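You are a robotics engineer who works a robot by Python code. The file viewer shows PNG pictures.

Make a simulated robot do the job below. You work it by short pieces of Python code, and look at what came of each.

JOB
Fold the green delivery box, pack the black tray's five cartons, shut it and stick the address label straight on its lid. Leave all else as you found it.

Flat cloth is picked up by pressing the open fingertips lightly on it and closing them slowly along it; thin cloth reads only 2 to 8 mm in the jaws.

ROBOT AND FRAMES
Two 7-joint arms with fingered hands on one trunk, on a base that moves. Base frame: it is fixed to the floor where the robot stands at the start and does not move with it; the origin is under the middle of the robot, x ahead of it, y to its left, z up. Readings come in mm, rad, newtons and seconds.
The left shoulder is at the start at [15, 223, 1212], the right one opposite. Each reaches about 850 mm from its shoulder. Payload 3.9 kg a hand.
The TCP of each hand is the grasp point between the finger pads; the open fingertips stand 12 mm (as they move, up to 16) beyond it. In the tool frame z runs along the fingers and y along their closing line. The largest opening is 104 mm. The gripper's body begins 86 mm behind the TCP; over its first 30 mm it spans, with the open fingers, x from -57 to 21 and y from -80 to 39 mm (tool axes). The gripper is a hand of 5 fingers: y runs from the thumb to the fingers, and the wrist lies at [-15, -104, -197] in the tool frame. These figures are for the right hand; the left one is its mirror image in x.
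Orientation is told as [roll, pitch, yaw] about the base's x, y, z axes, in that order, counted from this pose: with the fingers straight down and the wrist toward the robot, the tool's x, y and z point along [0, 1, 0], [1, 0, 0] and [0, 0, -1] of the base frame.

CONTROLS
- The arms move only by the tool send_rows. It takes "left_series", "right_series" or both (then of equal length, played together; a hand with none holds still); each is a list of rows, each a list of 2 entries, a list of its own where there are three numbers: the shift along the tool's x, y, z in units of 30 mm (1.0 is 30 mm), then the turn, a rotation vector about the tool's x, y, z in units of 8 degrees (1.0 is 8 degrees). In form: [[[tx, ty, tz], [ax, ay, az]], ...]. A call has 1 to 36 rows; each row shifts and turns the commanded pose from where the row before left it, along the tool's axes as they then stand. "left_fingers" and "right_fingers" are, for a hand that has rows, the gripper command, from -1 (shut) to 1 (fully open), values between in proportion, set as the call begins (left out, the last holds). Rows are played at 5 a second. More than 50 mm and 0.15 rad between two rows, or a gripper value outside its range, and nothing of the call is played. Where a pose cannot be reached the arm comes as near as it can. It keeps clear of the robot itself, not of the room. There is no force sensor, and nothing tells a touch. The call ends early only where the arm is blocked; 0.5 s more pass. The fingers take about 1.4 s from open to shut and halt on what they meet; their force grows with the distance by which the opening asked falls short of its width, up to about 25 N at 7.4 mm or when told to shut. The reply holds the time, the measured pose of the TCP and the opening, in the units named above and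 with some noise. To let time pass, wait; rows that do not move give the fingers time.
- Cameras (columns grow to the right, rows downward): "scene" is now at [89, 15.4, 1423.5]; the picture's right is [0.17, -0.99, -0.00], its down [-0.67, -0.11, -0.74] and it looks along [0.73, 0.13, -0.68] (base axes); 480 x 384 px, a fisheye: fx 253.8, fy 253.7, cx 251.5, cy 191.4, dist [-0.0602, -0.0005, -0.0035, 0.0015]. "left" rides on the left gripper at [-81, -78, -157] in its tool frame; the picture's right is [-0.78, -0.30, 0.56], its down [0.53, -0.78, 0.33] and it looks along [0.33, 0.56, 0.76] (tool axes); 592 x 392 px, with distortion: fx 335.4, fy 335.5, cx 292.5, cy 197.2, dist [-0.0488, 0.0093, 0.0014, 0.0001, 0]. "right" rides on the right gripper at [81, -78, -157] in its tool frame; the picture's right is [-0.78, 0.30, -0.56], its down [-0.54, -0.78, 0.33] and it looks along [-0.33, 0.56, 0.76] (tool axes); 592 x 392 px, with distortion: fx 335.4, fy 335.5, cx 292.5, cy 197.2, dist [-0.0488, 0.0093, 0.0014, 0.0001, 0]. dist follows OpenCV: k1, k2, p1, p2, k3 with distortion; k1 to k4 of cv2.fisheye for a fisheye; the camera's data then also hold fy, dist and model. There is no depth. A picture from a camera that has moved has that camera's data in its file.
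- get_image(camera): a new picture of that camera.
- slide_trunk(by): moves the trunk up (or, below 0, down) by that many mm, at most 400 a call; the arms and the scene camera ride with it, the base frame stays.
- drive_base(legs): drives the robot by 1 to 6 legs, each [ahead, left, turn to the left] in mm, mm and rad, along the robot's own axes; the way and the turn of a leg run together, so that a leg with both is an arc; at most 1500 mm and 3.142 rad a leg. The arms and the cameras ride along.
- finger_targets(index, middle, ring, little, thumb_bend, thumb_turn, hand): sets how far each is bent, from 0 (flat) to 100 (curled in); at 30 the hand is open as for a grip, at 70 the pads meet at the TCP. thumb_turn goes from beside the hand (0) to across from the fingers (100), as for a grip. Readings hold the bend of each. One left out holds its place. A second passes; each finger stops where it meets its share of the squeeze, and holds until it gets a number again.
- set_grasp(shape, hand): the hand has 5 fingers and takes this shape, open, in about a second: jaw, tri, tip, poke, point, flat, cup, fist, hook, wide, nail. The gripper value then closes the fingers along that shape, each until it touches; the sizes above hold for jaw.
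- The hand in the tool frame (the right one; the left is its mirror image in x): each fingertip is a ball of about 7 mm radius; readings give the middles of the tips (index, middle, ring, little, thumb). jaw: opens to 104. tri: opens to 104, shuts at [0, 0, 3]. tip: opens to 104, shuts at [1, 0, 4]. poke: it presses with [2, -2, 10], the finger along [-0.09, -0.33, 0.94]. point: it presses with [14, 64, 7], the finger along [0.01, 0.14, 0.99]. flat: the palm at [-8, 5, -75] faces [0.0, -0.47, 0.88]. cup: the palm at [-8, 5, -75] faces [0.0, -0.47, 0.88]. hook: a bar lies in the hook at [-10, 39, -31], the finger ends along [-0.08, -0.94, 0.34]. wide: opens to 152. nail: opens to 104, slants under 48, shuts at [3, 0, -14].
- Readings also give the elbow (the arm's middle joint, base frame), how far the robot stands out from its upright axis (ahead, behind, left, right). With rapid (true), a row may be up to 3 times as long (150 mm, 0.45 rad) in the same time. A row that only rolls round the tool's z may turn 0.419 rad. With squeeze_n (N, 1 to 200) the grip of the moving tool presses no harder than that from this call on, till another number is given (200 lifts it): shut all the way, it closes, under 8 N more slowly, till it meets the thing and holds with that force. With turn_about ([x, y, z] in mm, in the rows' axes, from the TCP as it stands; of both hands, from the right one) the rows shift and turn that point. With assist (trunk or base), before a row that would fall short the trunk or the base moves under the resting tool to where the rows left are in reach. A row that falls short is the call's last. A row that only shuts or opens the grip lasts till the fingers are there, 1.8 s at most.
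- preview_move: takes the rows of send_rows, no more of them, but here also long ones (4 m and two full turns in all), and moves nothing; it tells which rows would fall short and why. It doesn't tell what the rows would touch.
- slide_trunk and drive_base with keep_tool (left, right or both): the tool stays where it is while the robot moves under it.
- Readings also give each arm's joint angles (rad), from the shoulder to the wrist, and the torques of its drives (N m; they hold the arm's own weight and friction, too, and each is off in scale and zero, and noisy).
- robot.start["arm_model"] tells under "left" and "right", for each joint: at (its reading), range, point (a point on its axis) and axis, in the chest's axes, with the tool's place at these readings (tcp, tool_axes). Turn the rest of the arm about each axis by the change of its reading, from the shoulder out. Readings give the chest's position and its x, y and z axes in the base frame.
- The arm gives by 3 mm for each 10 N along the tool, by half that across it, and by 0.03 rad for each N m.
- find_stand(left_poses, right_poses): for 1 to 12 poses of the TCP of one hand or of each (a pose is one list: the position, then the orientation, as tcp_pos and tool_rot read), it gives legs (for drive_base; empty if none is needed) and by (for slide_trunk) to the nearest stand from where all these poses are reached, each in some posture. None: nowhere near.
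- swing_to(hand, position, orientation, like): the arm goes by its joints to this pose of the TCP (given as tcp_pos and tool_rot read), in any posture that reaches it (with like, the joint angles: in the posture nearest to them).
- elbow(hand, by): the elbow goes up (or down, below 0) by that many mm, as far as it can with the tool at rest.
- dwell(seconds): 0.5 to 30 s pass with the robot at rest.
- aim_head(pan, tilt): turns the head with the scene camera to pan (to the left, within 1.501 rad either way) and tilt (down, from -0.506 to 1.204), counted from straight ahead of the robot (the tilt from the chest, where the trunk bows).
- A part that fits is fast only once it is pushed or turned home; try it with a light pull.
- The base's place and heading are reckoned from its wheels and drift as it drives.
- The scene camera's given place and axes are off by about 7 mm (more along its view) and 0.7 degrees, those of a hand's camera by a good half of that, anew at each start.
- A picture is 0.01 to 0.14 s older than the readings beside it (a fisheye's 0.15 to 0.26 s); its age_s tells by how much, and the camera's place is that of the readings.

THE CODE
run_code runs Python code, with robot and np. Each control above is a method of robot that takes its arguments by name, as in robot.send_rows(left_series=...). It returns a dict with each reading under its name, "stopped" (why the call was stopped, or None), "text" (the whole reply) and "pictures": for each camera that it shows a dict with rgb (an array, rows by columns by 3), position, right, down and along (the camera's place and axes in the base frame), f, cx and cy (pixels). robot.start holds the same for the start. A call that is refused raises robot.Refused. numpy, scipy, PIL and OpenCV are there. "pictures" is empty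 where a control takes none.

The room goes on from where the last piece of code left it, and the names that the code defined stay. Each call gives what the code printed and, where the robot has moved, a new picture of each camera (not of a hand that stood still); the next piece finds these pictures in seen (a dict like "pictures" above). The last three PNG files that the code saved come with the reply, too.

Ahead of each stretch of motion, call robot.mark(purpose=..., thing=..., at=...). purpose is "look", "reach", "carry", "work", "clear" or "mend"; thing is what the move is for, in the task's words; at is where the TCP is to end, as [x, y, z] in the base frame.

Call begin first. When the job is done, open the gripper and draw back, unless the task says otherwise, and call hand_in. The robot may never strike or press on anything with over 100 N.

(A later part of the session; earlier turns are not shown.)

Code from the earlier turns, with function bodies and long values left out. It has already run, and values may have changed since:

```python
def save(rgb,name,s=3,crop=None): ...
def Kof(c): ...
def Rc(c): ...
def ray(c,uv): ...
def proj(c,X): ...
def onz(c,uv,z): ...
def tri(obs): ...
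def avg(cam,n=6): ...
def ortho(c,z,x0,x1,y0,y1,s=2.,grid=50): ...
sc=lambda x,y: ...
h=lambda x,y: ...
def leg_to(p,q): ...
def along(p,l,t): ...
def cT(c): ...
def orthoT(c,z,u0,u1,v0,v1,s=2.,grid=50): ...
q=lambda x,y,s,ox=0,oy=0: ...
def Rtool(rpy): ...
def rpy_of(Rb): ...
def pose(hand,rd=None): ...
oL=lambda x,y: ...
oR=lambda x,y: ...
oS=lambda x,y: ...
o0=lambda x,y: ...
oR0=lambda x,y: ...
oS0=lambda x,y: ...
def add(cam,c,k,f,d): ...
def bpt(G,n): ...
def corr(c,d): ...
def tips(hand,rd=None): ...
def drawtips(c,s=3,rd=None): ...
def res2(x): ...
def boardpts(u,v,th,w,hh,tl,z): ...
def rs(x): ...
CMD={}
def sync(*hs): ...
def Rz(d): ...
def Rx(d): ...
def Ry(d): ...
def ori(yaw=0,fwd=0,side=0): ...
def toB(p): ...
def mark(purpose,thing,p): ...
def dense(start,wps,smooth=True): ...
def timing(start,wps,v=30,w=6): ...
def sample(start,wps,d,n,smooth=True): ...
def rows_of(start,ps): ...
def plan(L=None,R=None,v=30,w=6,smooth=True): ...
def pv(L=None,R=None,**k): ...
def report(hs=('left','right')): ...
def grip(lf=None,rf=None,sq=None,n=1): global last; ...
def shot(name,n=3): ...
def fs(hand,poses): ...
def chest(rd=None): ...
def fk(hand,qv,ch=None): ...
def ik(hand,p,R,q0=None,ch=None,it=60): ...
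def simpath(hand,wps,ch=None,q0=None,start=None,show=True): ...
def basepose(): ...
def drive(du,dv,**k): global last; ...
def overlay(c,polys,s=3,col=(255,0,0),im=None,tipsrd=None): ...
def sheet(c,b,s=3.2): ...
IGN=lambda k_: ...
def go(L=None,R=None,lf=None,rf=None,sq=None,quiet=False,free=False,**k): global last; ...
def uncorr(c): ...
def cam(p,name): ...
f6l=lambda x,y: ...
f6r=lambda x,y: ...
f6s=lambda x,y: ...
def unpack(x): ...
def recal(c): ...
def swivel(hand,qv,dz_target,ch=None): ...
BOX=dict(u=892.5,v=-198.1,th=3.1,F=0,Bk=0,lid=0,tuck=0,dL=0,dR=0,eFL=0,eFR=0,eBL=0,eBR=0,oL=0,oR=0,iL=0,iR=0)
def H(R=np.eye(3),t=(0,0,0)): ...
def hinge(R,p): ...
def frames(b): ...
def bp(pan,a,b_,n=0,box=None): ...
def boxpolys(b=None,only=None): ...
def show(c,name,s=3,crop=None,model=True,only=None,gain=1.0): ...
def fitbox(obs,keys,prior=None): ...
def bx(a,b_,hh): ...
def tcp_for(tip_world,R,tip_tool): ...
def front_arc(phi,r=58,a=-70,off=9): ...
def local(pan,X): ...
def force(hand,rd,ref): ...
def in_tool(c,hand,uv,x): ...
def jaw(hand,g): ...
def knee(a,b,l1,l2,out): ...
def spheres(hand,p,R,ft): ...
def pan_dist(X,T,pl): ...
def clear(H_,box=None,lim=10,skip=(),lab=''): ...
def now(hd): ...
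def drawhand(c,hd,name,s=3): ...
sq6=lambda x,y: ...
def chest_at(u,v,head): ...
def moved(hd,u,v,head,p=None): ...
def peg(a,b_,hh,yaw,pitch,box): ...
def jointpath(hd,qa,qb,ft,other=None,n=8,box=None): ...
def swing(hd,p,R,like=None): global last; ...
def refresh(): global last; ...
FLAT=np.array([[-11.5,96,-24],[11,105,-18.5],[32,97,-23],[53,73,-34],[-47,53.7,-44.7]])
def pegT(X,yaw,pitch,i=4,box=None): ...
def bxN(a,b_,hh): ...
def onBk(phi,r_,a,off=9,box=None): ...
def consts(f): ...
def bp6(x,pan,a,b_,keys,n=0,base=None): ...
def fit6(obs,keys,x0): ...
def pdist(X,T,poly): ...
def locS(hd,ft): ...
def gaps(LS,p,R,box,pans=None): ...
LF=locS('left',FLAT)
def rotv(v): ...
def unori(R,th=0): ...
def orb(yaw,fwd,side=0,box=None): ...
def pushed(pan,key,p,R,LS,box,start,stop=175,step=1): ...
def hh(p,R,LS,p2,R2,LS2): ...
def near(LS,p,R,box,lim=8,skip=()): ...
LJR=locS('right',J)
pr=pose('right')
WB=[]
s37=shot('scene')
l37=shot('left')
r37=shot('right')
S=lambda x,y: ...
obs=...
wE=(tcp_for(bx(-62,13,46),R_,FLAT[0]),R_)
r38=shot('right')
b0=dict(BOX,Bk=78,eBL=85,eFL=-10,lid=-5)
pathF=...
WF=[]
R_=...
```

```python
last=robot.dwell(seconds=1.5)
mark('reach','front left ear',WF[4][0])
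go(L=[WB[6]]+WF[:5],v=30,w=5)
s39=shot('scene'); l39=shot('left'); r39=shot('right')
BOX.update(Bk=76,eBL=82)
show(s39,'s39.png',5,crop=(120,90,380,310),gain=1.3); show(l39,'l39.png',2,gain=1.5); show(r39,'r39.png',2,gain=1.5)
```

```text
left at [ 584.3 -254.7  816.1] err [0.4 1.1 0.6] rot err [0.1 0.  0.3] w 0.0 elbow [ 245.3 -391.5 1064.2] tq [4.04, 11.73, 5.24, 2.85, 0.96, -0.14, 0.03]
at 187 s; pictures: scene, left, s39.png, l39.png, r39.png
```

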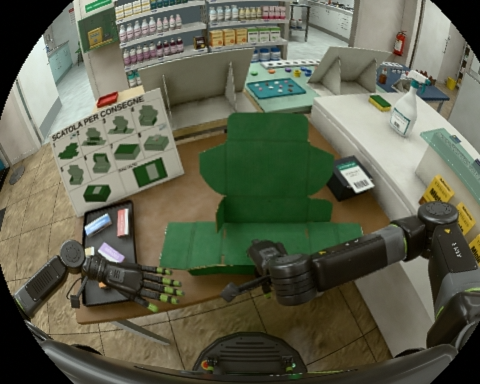

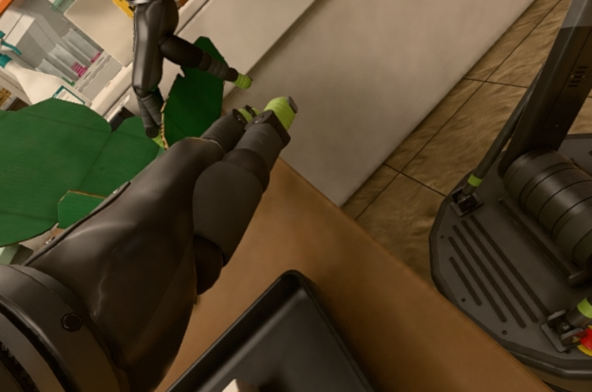

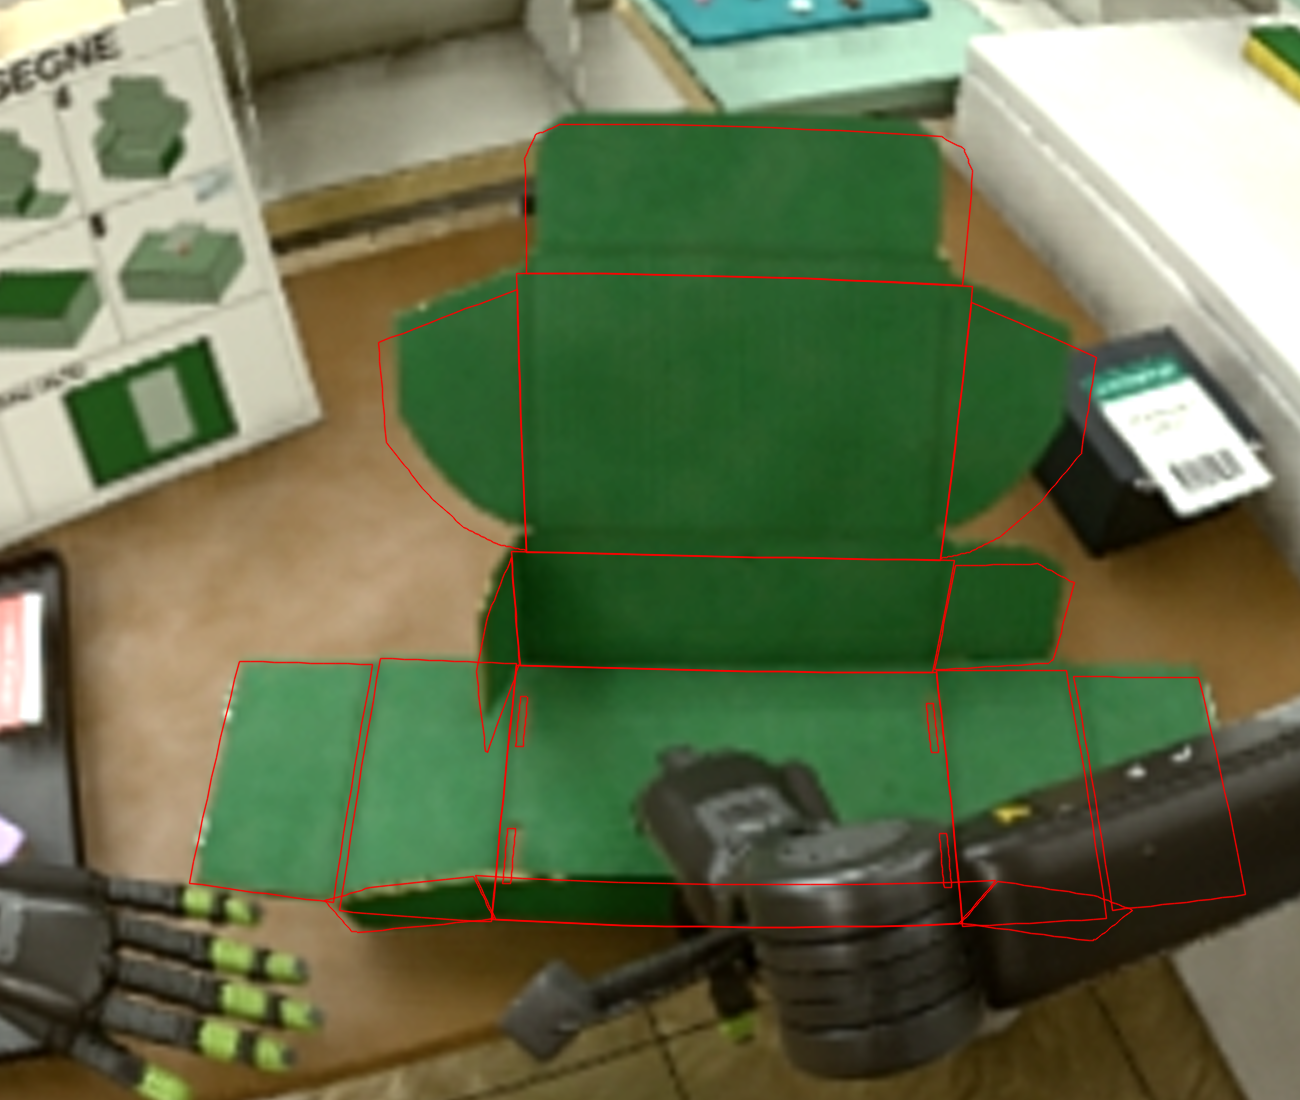

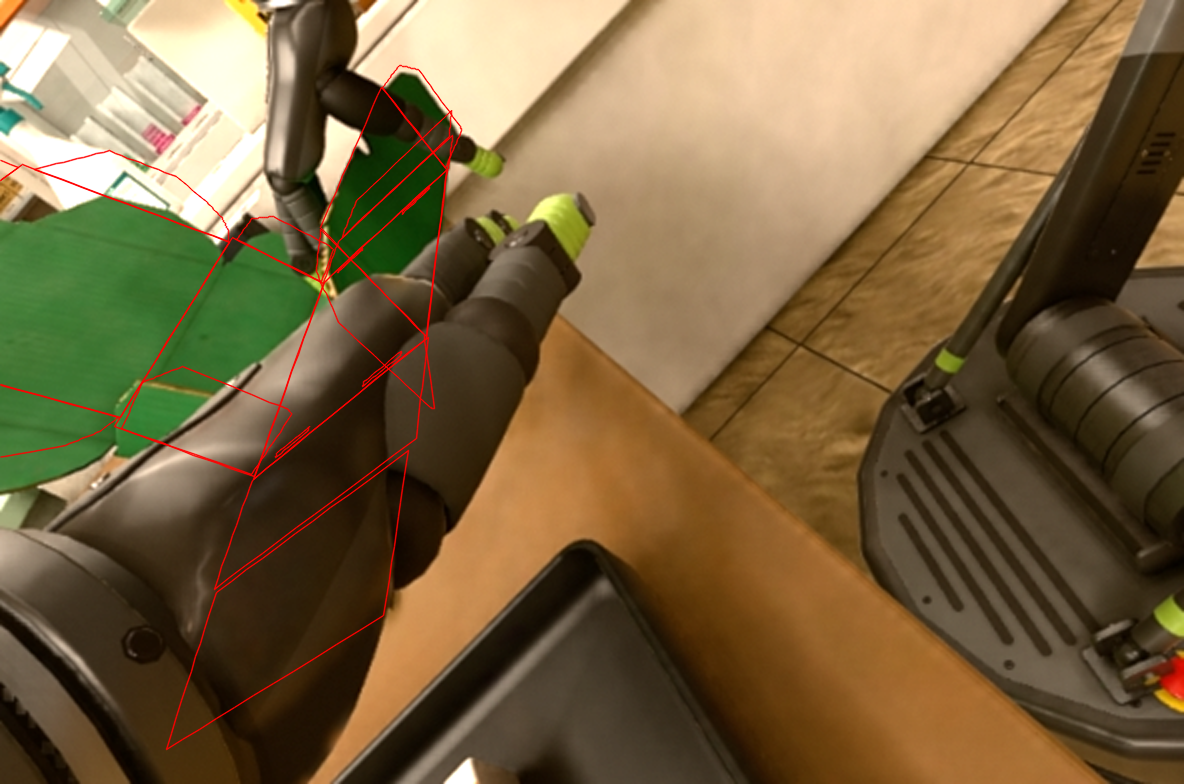

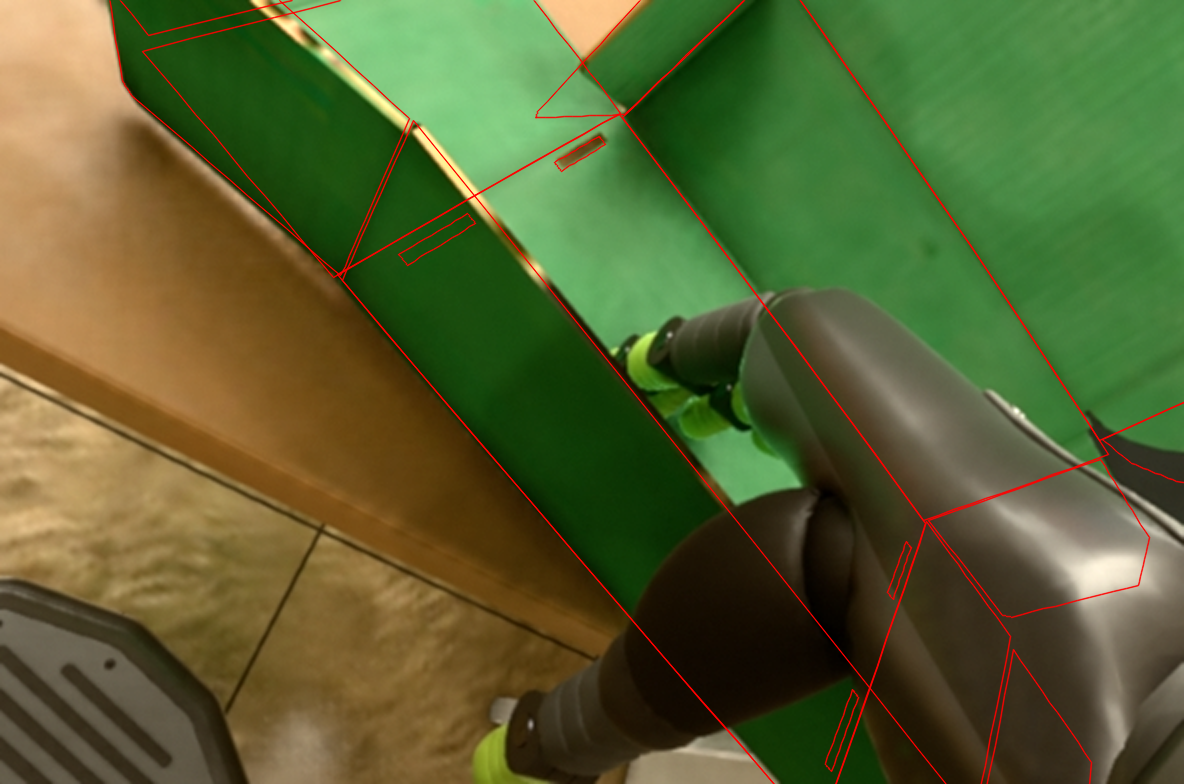

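```python
obs=[(s39,'lid',-106.8,299,S(531,250)),(s39,'lid',106.8,299,S(942,260)),(s39,'lid',106.8,155,S(942,532)),(s39,'lid',-106.8,155,S(528,528)),(l39,'lid',106.8,155,q(226,264,2)),
(r39,'eBL',-186.5,81,q(583,65,2)),(s39,'eBL',-186.5,81,S(488,712)),(l39,'eBL',-162,150.5,q(137,383,2)),(s39,'dL',-174,270.4,S(394,320)),(s39,'dR',174,270.4,S(1070,330))]
fitbox(obs,['Bk','lid','eBL','dL'])
```

```text
{'Bk': 62.0, 'lid': -8.2, 'eBL': 83.4, 'dL': 16.6} res [ -0.2   1.4   1.3   1.8  -1.6   1.9   0.3   1.   -1.1  -1.7  -2.1   6.4  -0.3   2.2 -11.3   7.1   0.9  -0.9  -0.3   0.1]
at 187 s; pictures: none, as the robot has not moved
```

```python
JS=jaw('right',-1); LJS=locS('right',JS)
Rg=orb(14,12,0); Pg=bx(12,-76,48); print(Pg, unori(Rg))
b0=dict(BOX,F=88,eFL=-10)
pathF=[((-168,-168,52),-90,18,5),((-165,-135,52),-90,18,8),((-160,-102,54),-92,18,15),((-148,-66,54),-95,18,25),((-122,-38,54),-98,18,32),((-98,-30,54),-100,18,35),((-80,-32,54),-100,18,35),((-68,-38,54),-100,18,35)]
WF=[]
for X,y,f,s_ in pathF:
    R_=orb(y,f,s_); p=tcp_for(bx(*X),R_,FLAT[0]); WF.append((p,R_))
    e=pushed('eFL','eFL',p,R_,LF,b0,-10)
    print(X,e,near(LF,p,R_,dict(b0,eFL=e[0]),lim=12),hh(p,R_,LF,Pg,Rg,LJS),[int(local('base',p+R_@t)[2]) for t in FLAT])
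simpath('left',WF); simpath('right',[(Pg,Rg)])
```

```text
[ 891.2 -283.   870. ] [-7.5 12.   0. ]
(-168, -168, 52) (-10, None, None) {'eFL': (9.0, 'Ltip')} (160, 'Itip', 'cam') [52, 51, 54, 59, 55]
(-165, -135, 52) (8, 'Ltip', [-193, -139, -4]) {'eFL': (0.7, 'Ltip')} (150, 'Mtip', 'Id') [52, 52, 57, 62, 53]
(-160, -102, 54) (31, 'Rtip', [-164, -139, -7]) {'eFL': (0.1, 'Rtip')} (138, 'Mtip', 'Id') [54, 57, 64, 71, 51]
(-148, -66, 54) (66, 'Mtip', [-156, -136, -8]) {'eFL': (0.6, 'Mtip')} (125, 'Mtip', 'Ip') [54, 61, 70, 81, 44]
(-122, -38, 54) (100, 'Mtip', [-175, -138, -8]) {'eFL': (1.0, 'Mtip')} (106, 'Mtip', 'Ip') [54, 63, 75, 87, 39]
(-98, -30, 54) (118, 'Itip', [-165, -128, -7]) {'eBL': (10.2, 'Ltip'), 'eFL': (0.1, 'Itip')} (87, 'Mtip', 'Ip') [54, 64, 77, 89, 37]
(-80, -32, 54) (135, 'Itip', [-171, -128, -7]) {'F': (8.0, 'Ttip'), 'eFL': (0.2, 'Itip')} (71, 'Mtip', 'Ip') [54, 64, 77, 89, 37]
(-68, -38, 54) (176, 'Ttip', [-116, -114, -6]) {'F': (-2.5, 'Ttip'), 'eFL': (-2.6, 'Ttip')} (59, 'Mtip', 'Ip') [54, 64, 77, 89, 37]
left [ 616.6 -259.1  822.5] err 0/0 worst 0 elbow [ 248. -398. 1055.] wrist [ 466. -202.  978.] q [-0.26, 1.09, -0.24, 2.05, 1.87, -0.96, -1.5]
left [ 631.8 -228.3  823.3] err 0/0 worst 0 elbow [ 263. -387. 1036.] wrist [ 478. -181.  979.] q [-0.14, 1.04, -0.29, 1.99, 1.84, -0.98, -1.49]
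left [ 650.6 -194.3  827.1] err 0/0 worst 0 elbow [ 279. -378. 1018.] wrist [ 490. -164.  980.] q [-0.05, 0.97, -0.3, 1.94, 1.79, -0.97, -1.54]
left [ 678.2 -158.2  830.3] err 0/0 worst 0 elbow [ 301. -372.  996.] wrist [ 507. -151.  974.] q [0.02, 0.88, -0.32, 1.89, 1.74, -0.93, -1.65]
left [ 715.9 -136.1  832.8] err 0/0 worst 0 elbow [ 329. -361.  974.] wrist [ 537. -140.  967.] q [0.1, 0.78, -0.37, 1.84, 1.68, -0.91, -1.72]
left [ 743.5 -134.5  833.9] err 0/0 worst 0 elbow [ 347. -355.  963.] wrist [ 561. -141.  963.] q [0.15, 0.72, -0.41, 1.83, 1.63, -0.89, -1.74]
left [ 759.5 -142.9  833.9] err 0/0 worst 0 elbow [ 354. -355.  958.] wrist [ 577. -149.  964.] q [0.16, 0.7, -0.44, 1.85, 1.58, -0.87, -1.69]
left [ 768.5 -152.9  833.9] err 0/0 worst 0 elbow [ 356. -357.  955.] wrist [ 586. -159.  963.] q [0.15, 0.69, -0.46, 1.88, 1.54, -0.85, -1.65]
right [ 891.2 -283.   870. ] err 0/0 worst 0 elbow [1188. -454. 1072.] wrist [ 887. -427. 1041.] q [1.09, 0.59, -1.86, 2.39, 0.03, -1.6, 1.67]
at 187 s; pictures: none, as the robot has not moved
```

```python
for X,y,f,s_ in [((-70,-40,54),-110,18,35),((-70,-40,54),-112,18,45),((-70,-40,54),-118,18,40),((-68,-39,54),-108,18,55)]:
    R_=orb(y,f,s_); p=tcp_for(bx(*X),R_,FLAT[0])
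    e=pushed('eFL','eFL',p,R_,LF,b0,-10,stop=160)
    print(X,e,near(LF,p,R_,dict(b0,eFL=e[0]),lim=12),hh(p,R_,LF,Pg,Rg,LJS),[np.round(local('base',p+R_@t)).tolist() for t in FLAT])
    simpath('left',[WF[5],(p,R_)])
```

```text
(-70, -40, 54) (148, 'Itip', [-172, -129, -8]) {'F': (5.5, 'Ttip'), 'eFL': (0.7, 'Itip')} (55, 'Mtip', 'Ip') [[-70.0, -40.0, 54.0], [-57.0, -22.0, 65.0], [-64.0, -4.0, 77.0], [-88.0, 17.0, 90.0], [-121.0, -65.0, 38.0]]
left [ 743.5 -134.5  833.9] err 0/0 worst 0 elbow [ 347. -356.  962.] wrist [ 561. -141.  963.] q [0.15, 0.72, -0.41, 1.83, 1.63, -0.89, -1.74]
left [ 778.2 -144.2  833.9] err 0/0 worst 0 elbow [ 379. -329.  955.] wrist [ 598. -119.  963.] q [0.28, 0.65, -0.5, 1.73, 1.67, -1.03, -1.82]
(-70, -40, 54) (148, 'Itip', [-172, -129, -8]) {'F': (6.5, 'Ttip'), 'eFL': (0.7, 'Itip'), 'tray': (-4, 'cam')} (54, 'Mtip', 'Ip') [[-70.0, -40.0, 54.0], [-58.0, -23.0, 68.0], [-66.0, -8.0, 83.0], [-91.0, 10.0, 97.0], [-119.0, -63.0, 31.0]]
left [ 743.5 -134.5  833.9] err 0/0 worst 0 elbow [ 347. -356.  962.] wrist [ 561. -141.  963.] q [0.15, 0.72, -0.41, 1.83, 1.63, -0.89, -1.74]
left [ 781.2 -140.2  837.9] err 0/0 worst 0 elbow [ 376. -351.  946.] wrist [ 587. -133.  948.] q [0.19, 0.63, -0.43, 1.75, 1.72, -0.95, -2.02]
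(-70, -40, 54) (148, 'Itip', [-172, -129, -8]) {'eFL': (0.7, 'Itip'), 'tray': (9, 'cam')} (52, 'Mtip', 'Ip') [[-70.0, -40.0, 54.0], [-55.0, -24.0, 67.0], [-61.0, -7.0, 80.0], [-83.0, 15.0, 94.0], [-123.0, -58.0, 34.0]]
left [ 743.5 -134.5  833.9] err 0/0 worst 0 elbow [ 347. -356.  962.] wrist [ 561. -141.  963.] q [0.15, 0.72, -0.41, 1.83, 1.63, -0.89, -1.74]
left [ 789.5 -136.8  835.9] err 0/0 worst 0 elbow [ 397. -318.  953.] wrist [605. -98. 956.] q [0.33, 0.6, -0.5, 1.63, 1.75, -1.12, -2.01]
(-68, -39, 54) (148, 'Itip', [-175, -129, -7]) {'F': (4.8, 'Ttip'), 'eFL': (0.5, 'Itip'), 'table': (-8, 'cam'), 'tray': (-11, 'cam')} (54, 'Mtip', 'Ip') [[-68.0, -39.0, 54.0], [-59.0, -24.0, 71.0], [-69.0, -11.0, 88.0], [-97.0, 1.0, 103.0], [-113.0, -64.0, 25.0]]
left [ 743.5 -134.5  833.9] err 0/0 worst 0 elbow [ 347. -356.  962.] wrist [ 561. -141.  963.] q [0.15, 0.72, -0.41, 1.83, 1.63, -0.89, -1.74]
left [ 777.7 -141.7  842.2] err 0/0 worst 0 elbow [ 368. -394.  934.] wrist [ 574. -172.  929.] q [0.03, 0.6, -0.35, 1.83, 1.73, -0.79, -2.19]
at 187 s; pictures: none, as the robot has not moved
```

```python
WF=WF[:6]
for X,y,f,s_ in [((-82,-33,54),-107,18,34),((-70,-40,54),-114,18,33)]:
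    R_=orb(y,f,s_); p=tcp_for(bx(*X),R_,FLAT[0]); WF.append((p,R_)); print(near(LF,p,R_,dict(b0,eFL=148),lim=14))
Pg=bx(10,-82,46)
mark('reach','front wall of the box',Pg)
go(R=[(np.array([866.5,-279,842]),ori(-2,-2,0),9),(Pg,Rg,12),(Pg+[0,0,0.1],Rg,0.05)],rf=-1,w=5)
print(now('right')[2])
r40=shot('right'); s40=shot('scene')
show(s40,'s40.png',5,crop=(120,90,380,310),gain=1.3); show(r40,'r40.png',2,gain=1.5)
```

```text
{'eFL': (13.0, 'Itip')}
{'F': (9.7, 'Ttip'), 'eFL': (0.7, 'Itip')}
right at [ 887.1 -287.1  868.7] err [-0.1  0.8  0.6] rot err [ 0.  -0.  -0.1] w 28.6 elbow [1185.1 -448.2 1066.6] tq [14.41, 1.36, 6.35, 4.02, -1.11, -0.14, -0.01]
[[4.9, 15.8, 4.2], [-11.1, 21.4, 4.2], [-27.8, 19.6, 0.0], [-42.2, 43.6, -12.6], [-0.3, -22.4, 2.6]]
at 191 s; pictures: scene, right, s40.png, r40.png
```

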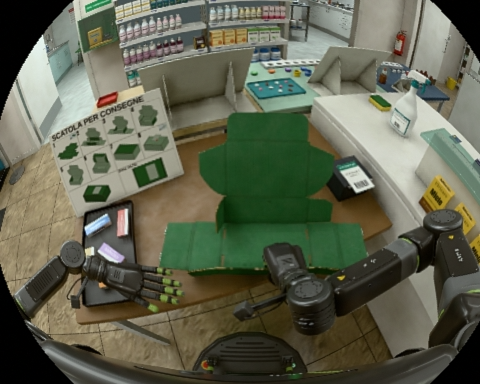

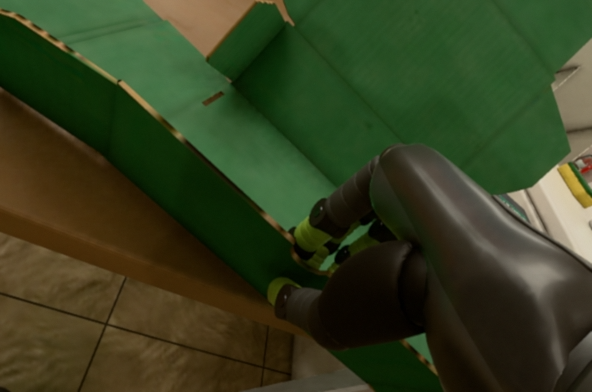

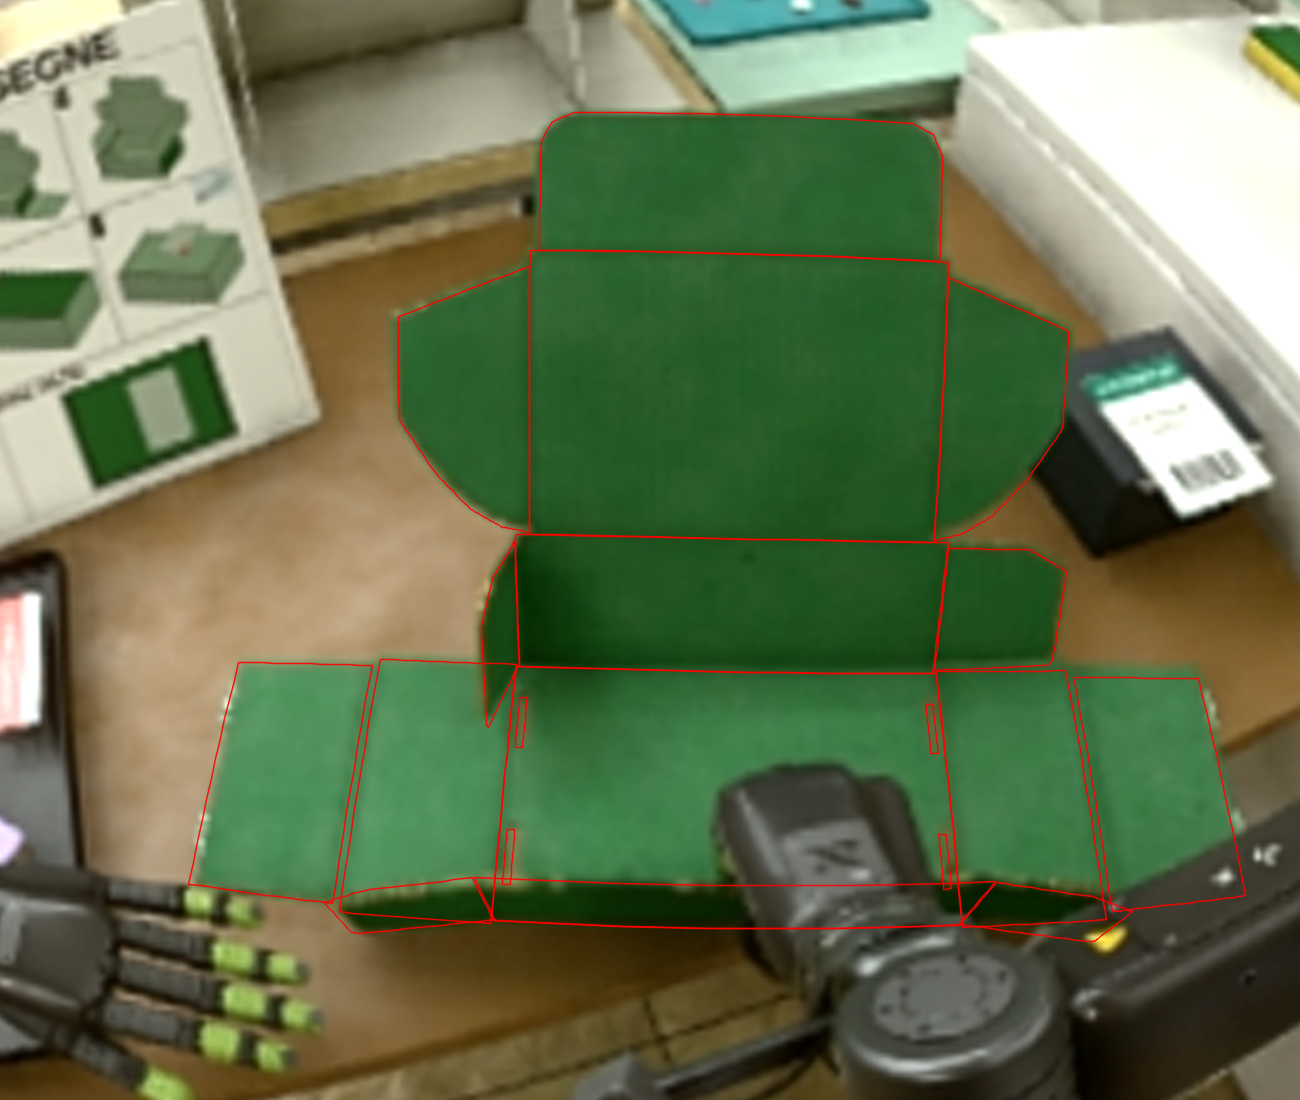

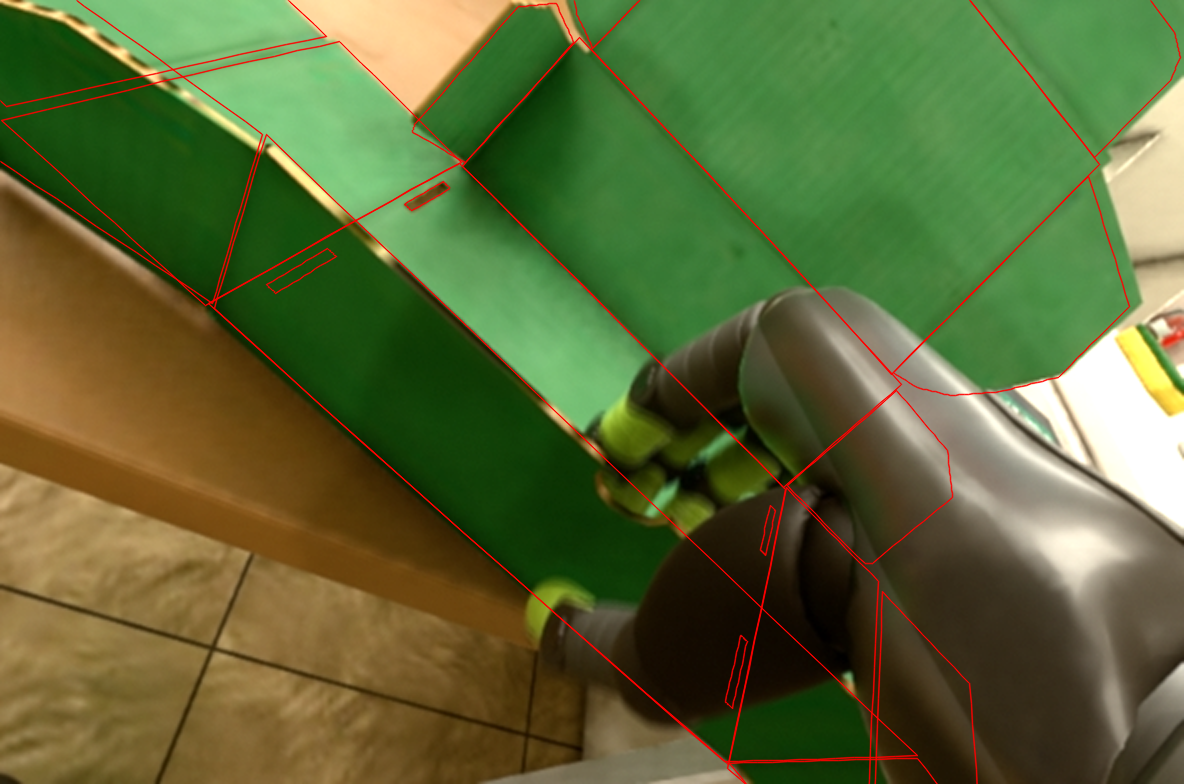

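```python
last=robot.dwell(seconds=0.5); report(('right',)); print(now('right')[2], last['right_bend'])
r40=shot('right'); show(r40,'r40.png',2,gain=1.5)
```

```text
right at [ 887.2 -287.1  868.7] err [0.  0.8 0.6] rot err [ 0.  -0.  -0.1] w 3.5 elbow [1185.1 -448.2 1066.6] tq [13.74, 0.53, 6.3, 3.95, -1.15, -0.03, -0.02]
[[6.5, 2.8, 3.9], [-11.1, 6.0, 3.8], [-26.9, 2.4, 1.3], [-43.2, 42.5, -11.9], [0.3, -13.3, 2.8]] [70.0, 70.0, 71.0, 44.0, 66.0, 100.0]
at 192 s; pictures: scene, r40.png
```

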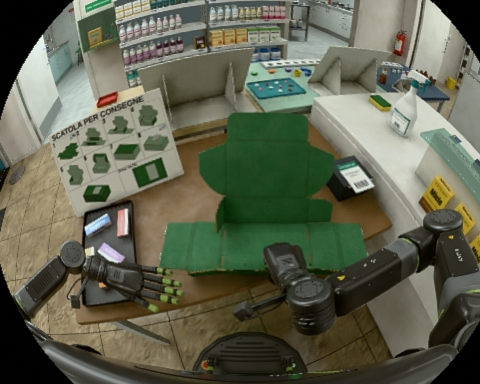

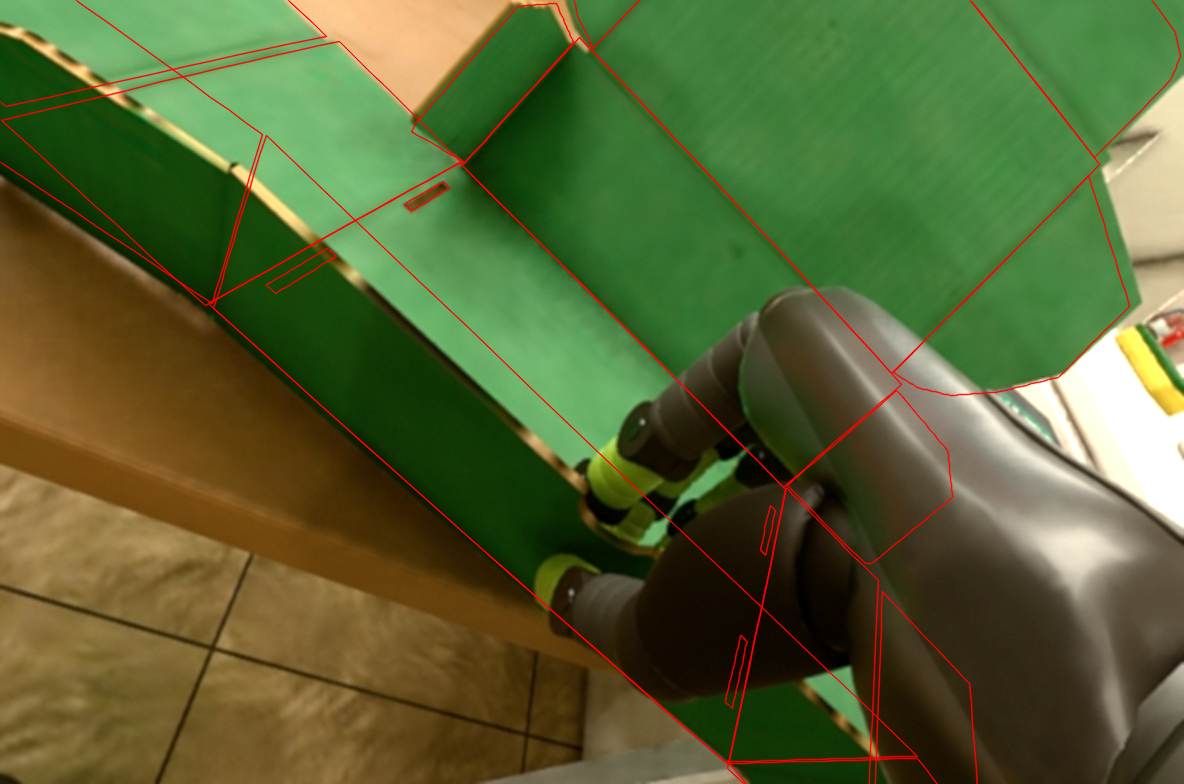

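```python
mark('work','hold the front wall upright',bx(10,-69,43))
go(R=[(bx(10,-81,42),Rg,4),(bx(10,-69,43),Rg,6)])
r41=shot('right'); s41=shot('scene'); BOX.update(F=88)
show(r41,'r41.png',2,gain=1.5)
```

```text
right at [ 890.2 -276.7  867.8] err [-1.8 -1.   2.8] rot err [0.1 0.3 0.1] w 0.0 elbow [1189.2 -447.8 1073.3] tq [13.09, 2.39, 4.07, 2.38, -0.16, -0.33, -0.04]
at 193 s; pictures: scene, right, r41.png
```

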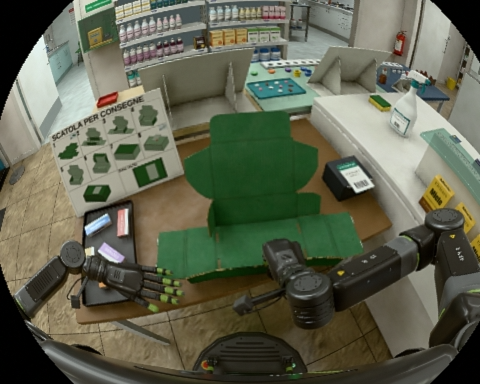

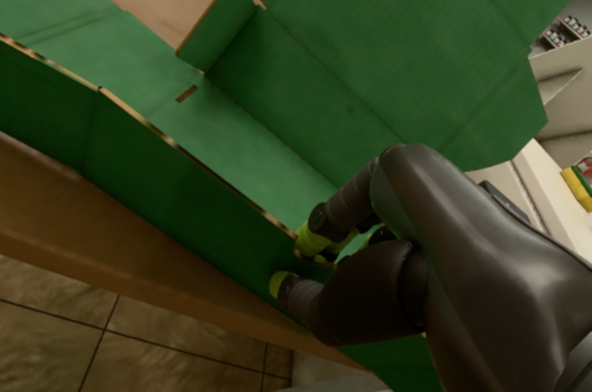

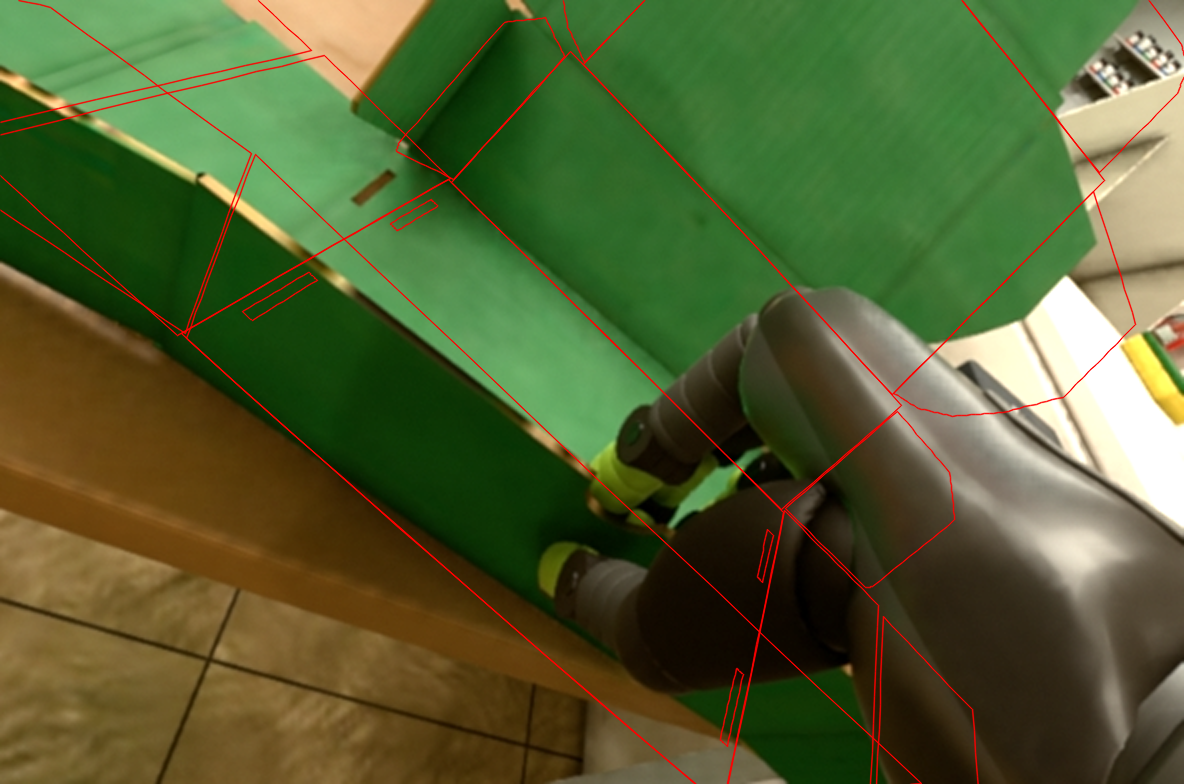

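```python
show(s41,'s41.png',5,crop=(120,90,380,310),gain=1.3,model=False)
obs=[(r41,'base',-115,77,q(409,146,2)),(r41,'base',-111,56,q(392,173,2)),(r41,'base',-111,25,q(355,203,2)),(r41,'F',-114.5,-152,q(200,176,2)),(r41,'F',-114.5,-76,q(166,349,2)),(r41,'lid',-106.8,155,q(532,16,2)),(r41,'dR',174,270.4,q(1096,240,2)),(r41,'eBL',-186.5,81,q(354,108,2))]
old=dict(BOX)
fitbox(obs,['u','v','th','F','Bk'])
show(s41,'s41.png',5,crop=(120,90,380,310),gain=1.3); show(r41,'r41.png',2,gain=1.5)
```

```text
{'u': 899.0, 'v': -193.6, 'th': -13.6, 'F': 80.7, 'Bk': 63.9} res [-1.   1.2  0.1 -0.5  0.3 -0.6 -0.2 -0.3  0.3 -3.9 -0.2  0.2 -5.   2.  -1.   7.7]
at 193 s; pictures: s41.png, r41.png
```

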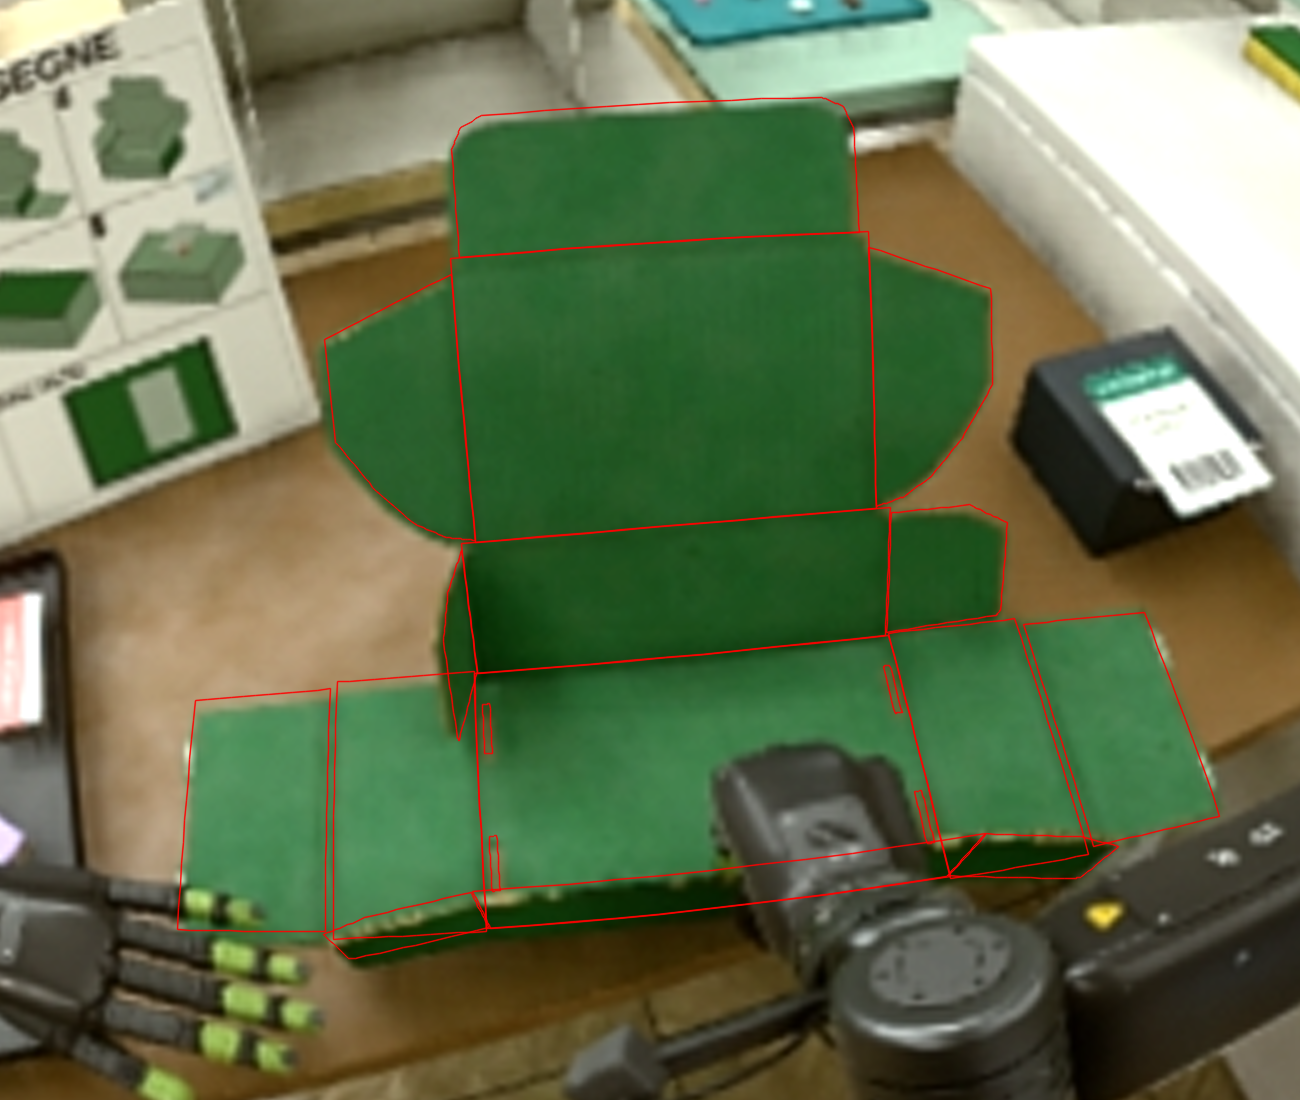

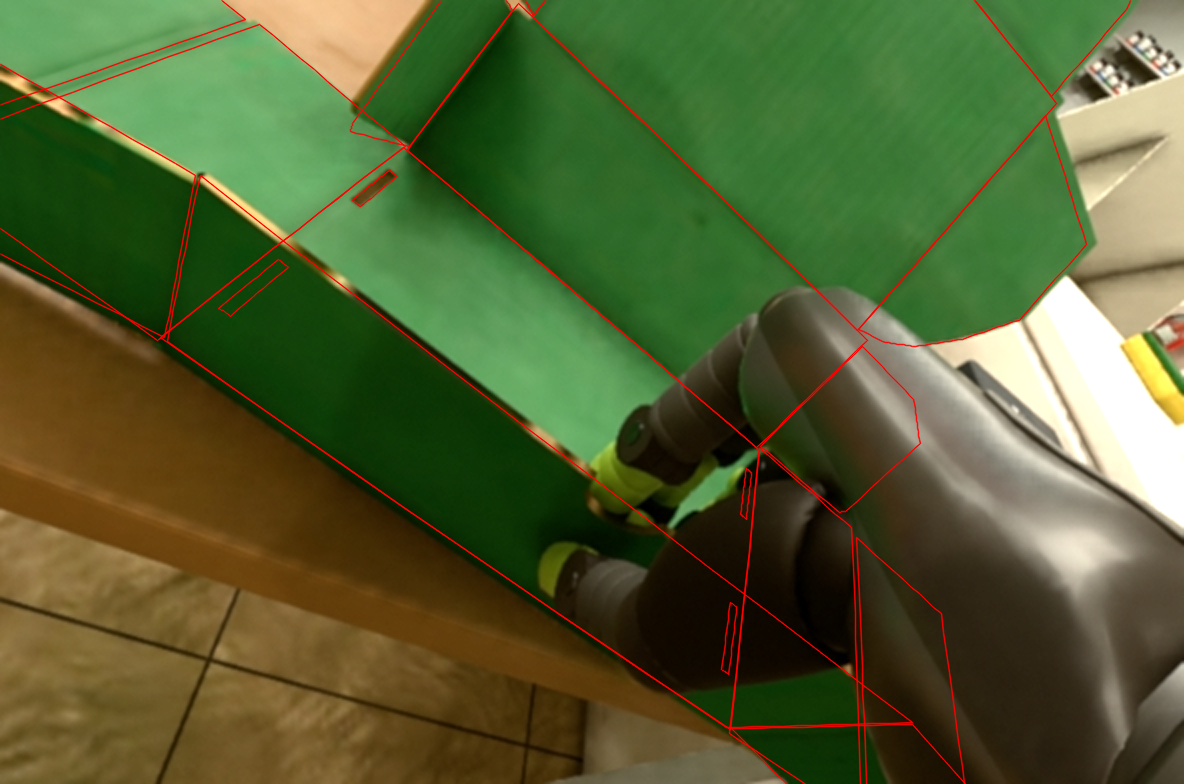

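```python
BOX.update(u=898.5,v=-195,th=-13.1,F=87,Bk=62,eBL=78)
pathF=[((-170,-172,52),-94,18,5),((-165,-135,52),-92,18,8),((-160,-102,54),-92,18,15),((-148,-66,54),-95,18,25),((-122,-38,54),-98,18,32),((-98,-30,54),-102,18,35),((-82,-33,54),-108,18,34),((-70,-40,54),-114,18,33)]
WF=[]
print([np.round(local('base',t)) for t in tips('left')])
for X,y,f,s_ in pathF:
    R_=orb(y,f,s_); p=tcp_for(bx(*X),R_,FLAT[0]); WF.append((p,R_))
    e=pushed('eFL','eFL',p,R_,LF,BOX,-10,stop=155)
    print(X,e,near(LF,p,R_,dict(BOX,eFL=e[0]),lim=12))
T0=frames(BOX)['base']
Pg2=CMD['right'][0]+T0[:3,:3]@np.array([0,5.5,-3])
mark('work','turn the front left ear in',WF[5][0])
go(L=WF[:6],R=[(Pg2,Rg,2.5)],v=16,w=4)
r42=shot('right'); s42=shot('scene'); BOX.update(eFL=118)
show(s42,'s42.png',5,crop=(120,90,380,310),gain=1.3); show(r42,'r42.png',2,gain=1.5)
```

```text
[array([-211., -153.,   47.]), array([-198., -132.,   40.]), array([-204., -110.,   42.]), array([-223.,  -84.,   51.]), array([-259., -175.,   56.])]
(-170, -172, 52) (-10, None, None) {'eFL': (8.9, 'Ltip')}
(-165, -135, 52) (11, 'Ltip', [-191, -139, -6]) {'eFL': (0.5, 'Ltip')}
(-160, -102, 54) (32, 'Rtip', [-164, -139, -7]) {'eFL': (0.0, 'Rtip')}
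(-148, -66, 54) (66, 'Mtip', [-157, -135, -7]) {'eFL': (0.2, 'Mtip')}
(-122, -38, 54) (99, 'Mtip', [-176, -137, -7]) {'eFL': (0.1, 'Mtip')}
(-98, -30, 54) (118, 'Itip', [-165, -128, -7]) {'eBL': (11.3, 'Ltip'), 'eFL': (0.5, 'Itip')}
(-82, -33, 54) (134, 'Itip', [-170, -128, -7]) {'eFL': (0.6, 'Itip')}
(-70, -40, 54) (147, 'Itip', [-173, -128, -7]) {'F': (10.3, 'Ttip'), 'eFL': (0.5, 'Itip')}
left at [ 729.7 -144.6  834.6] err [ 2.6 -0.6  0.7] rot err [-0.1 -0.1  0.2] w 96.0 elbow [ 322.6 -374.1  972.5] tq [6.49, 7.36, 4.27, 4.39, 0.73, 0.45, 0.05]
right at [ 892.  -270.4  867.7] err [-1.1  0.   5.7] rot err [ 0.5  0.3 -0.1] w 0.0 elbow [1190.4 -445.6 1076.1] tq [10.84, 1.51, 2.85, 1.2, 0.68, 0.09, -0.14]
at 197 s; pictures: scene, right, left, s42.png, r42.png
```

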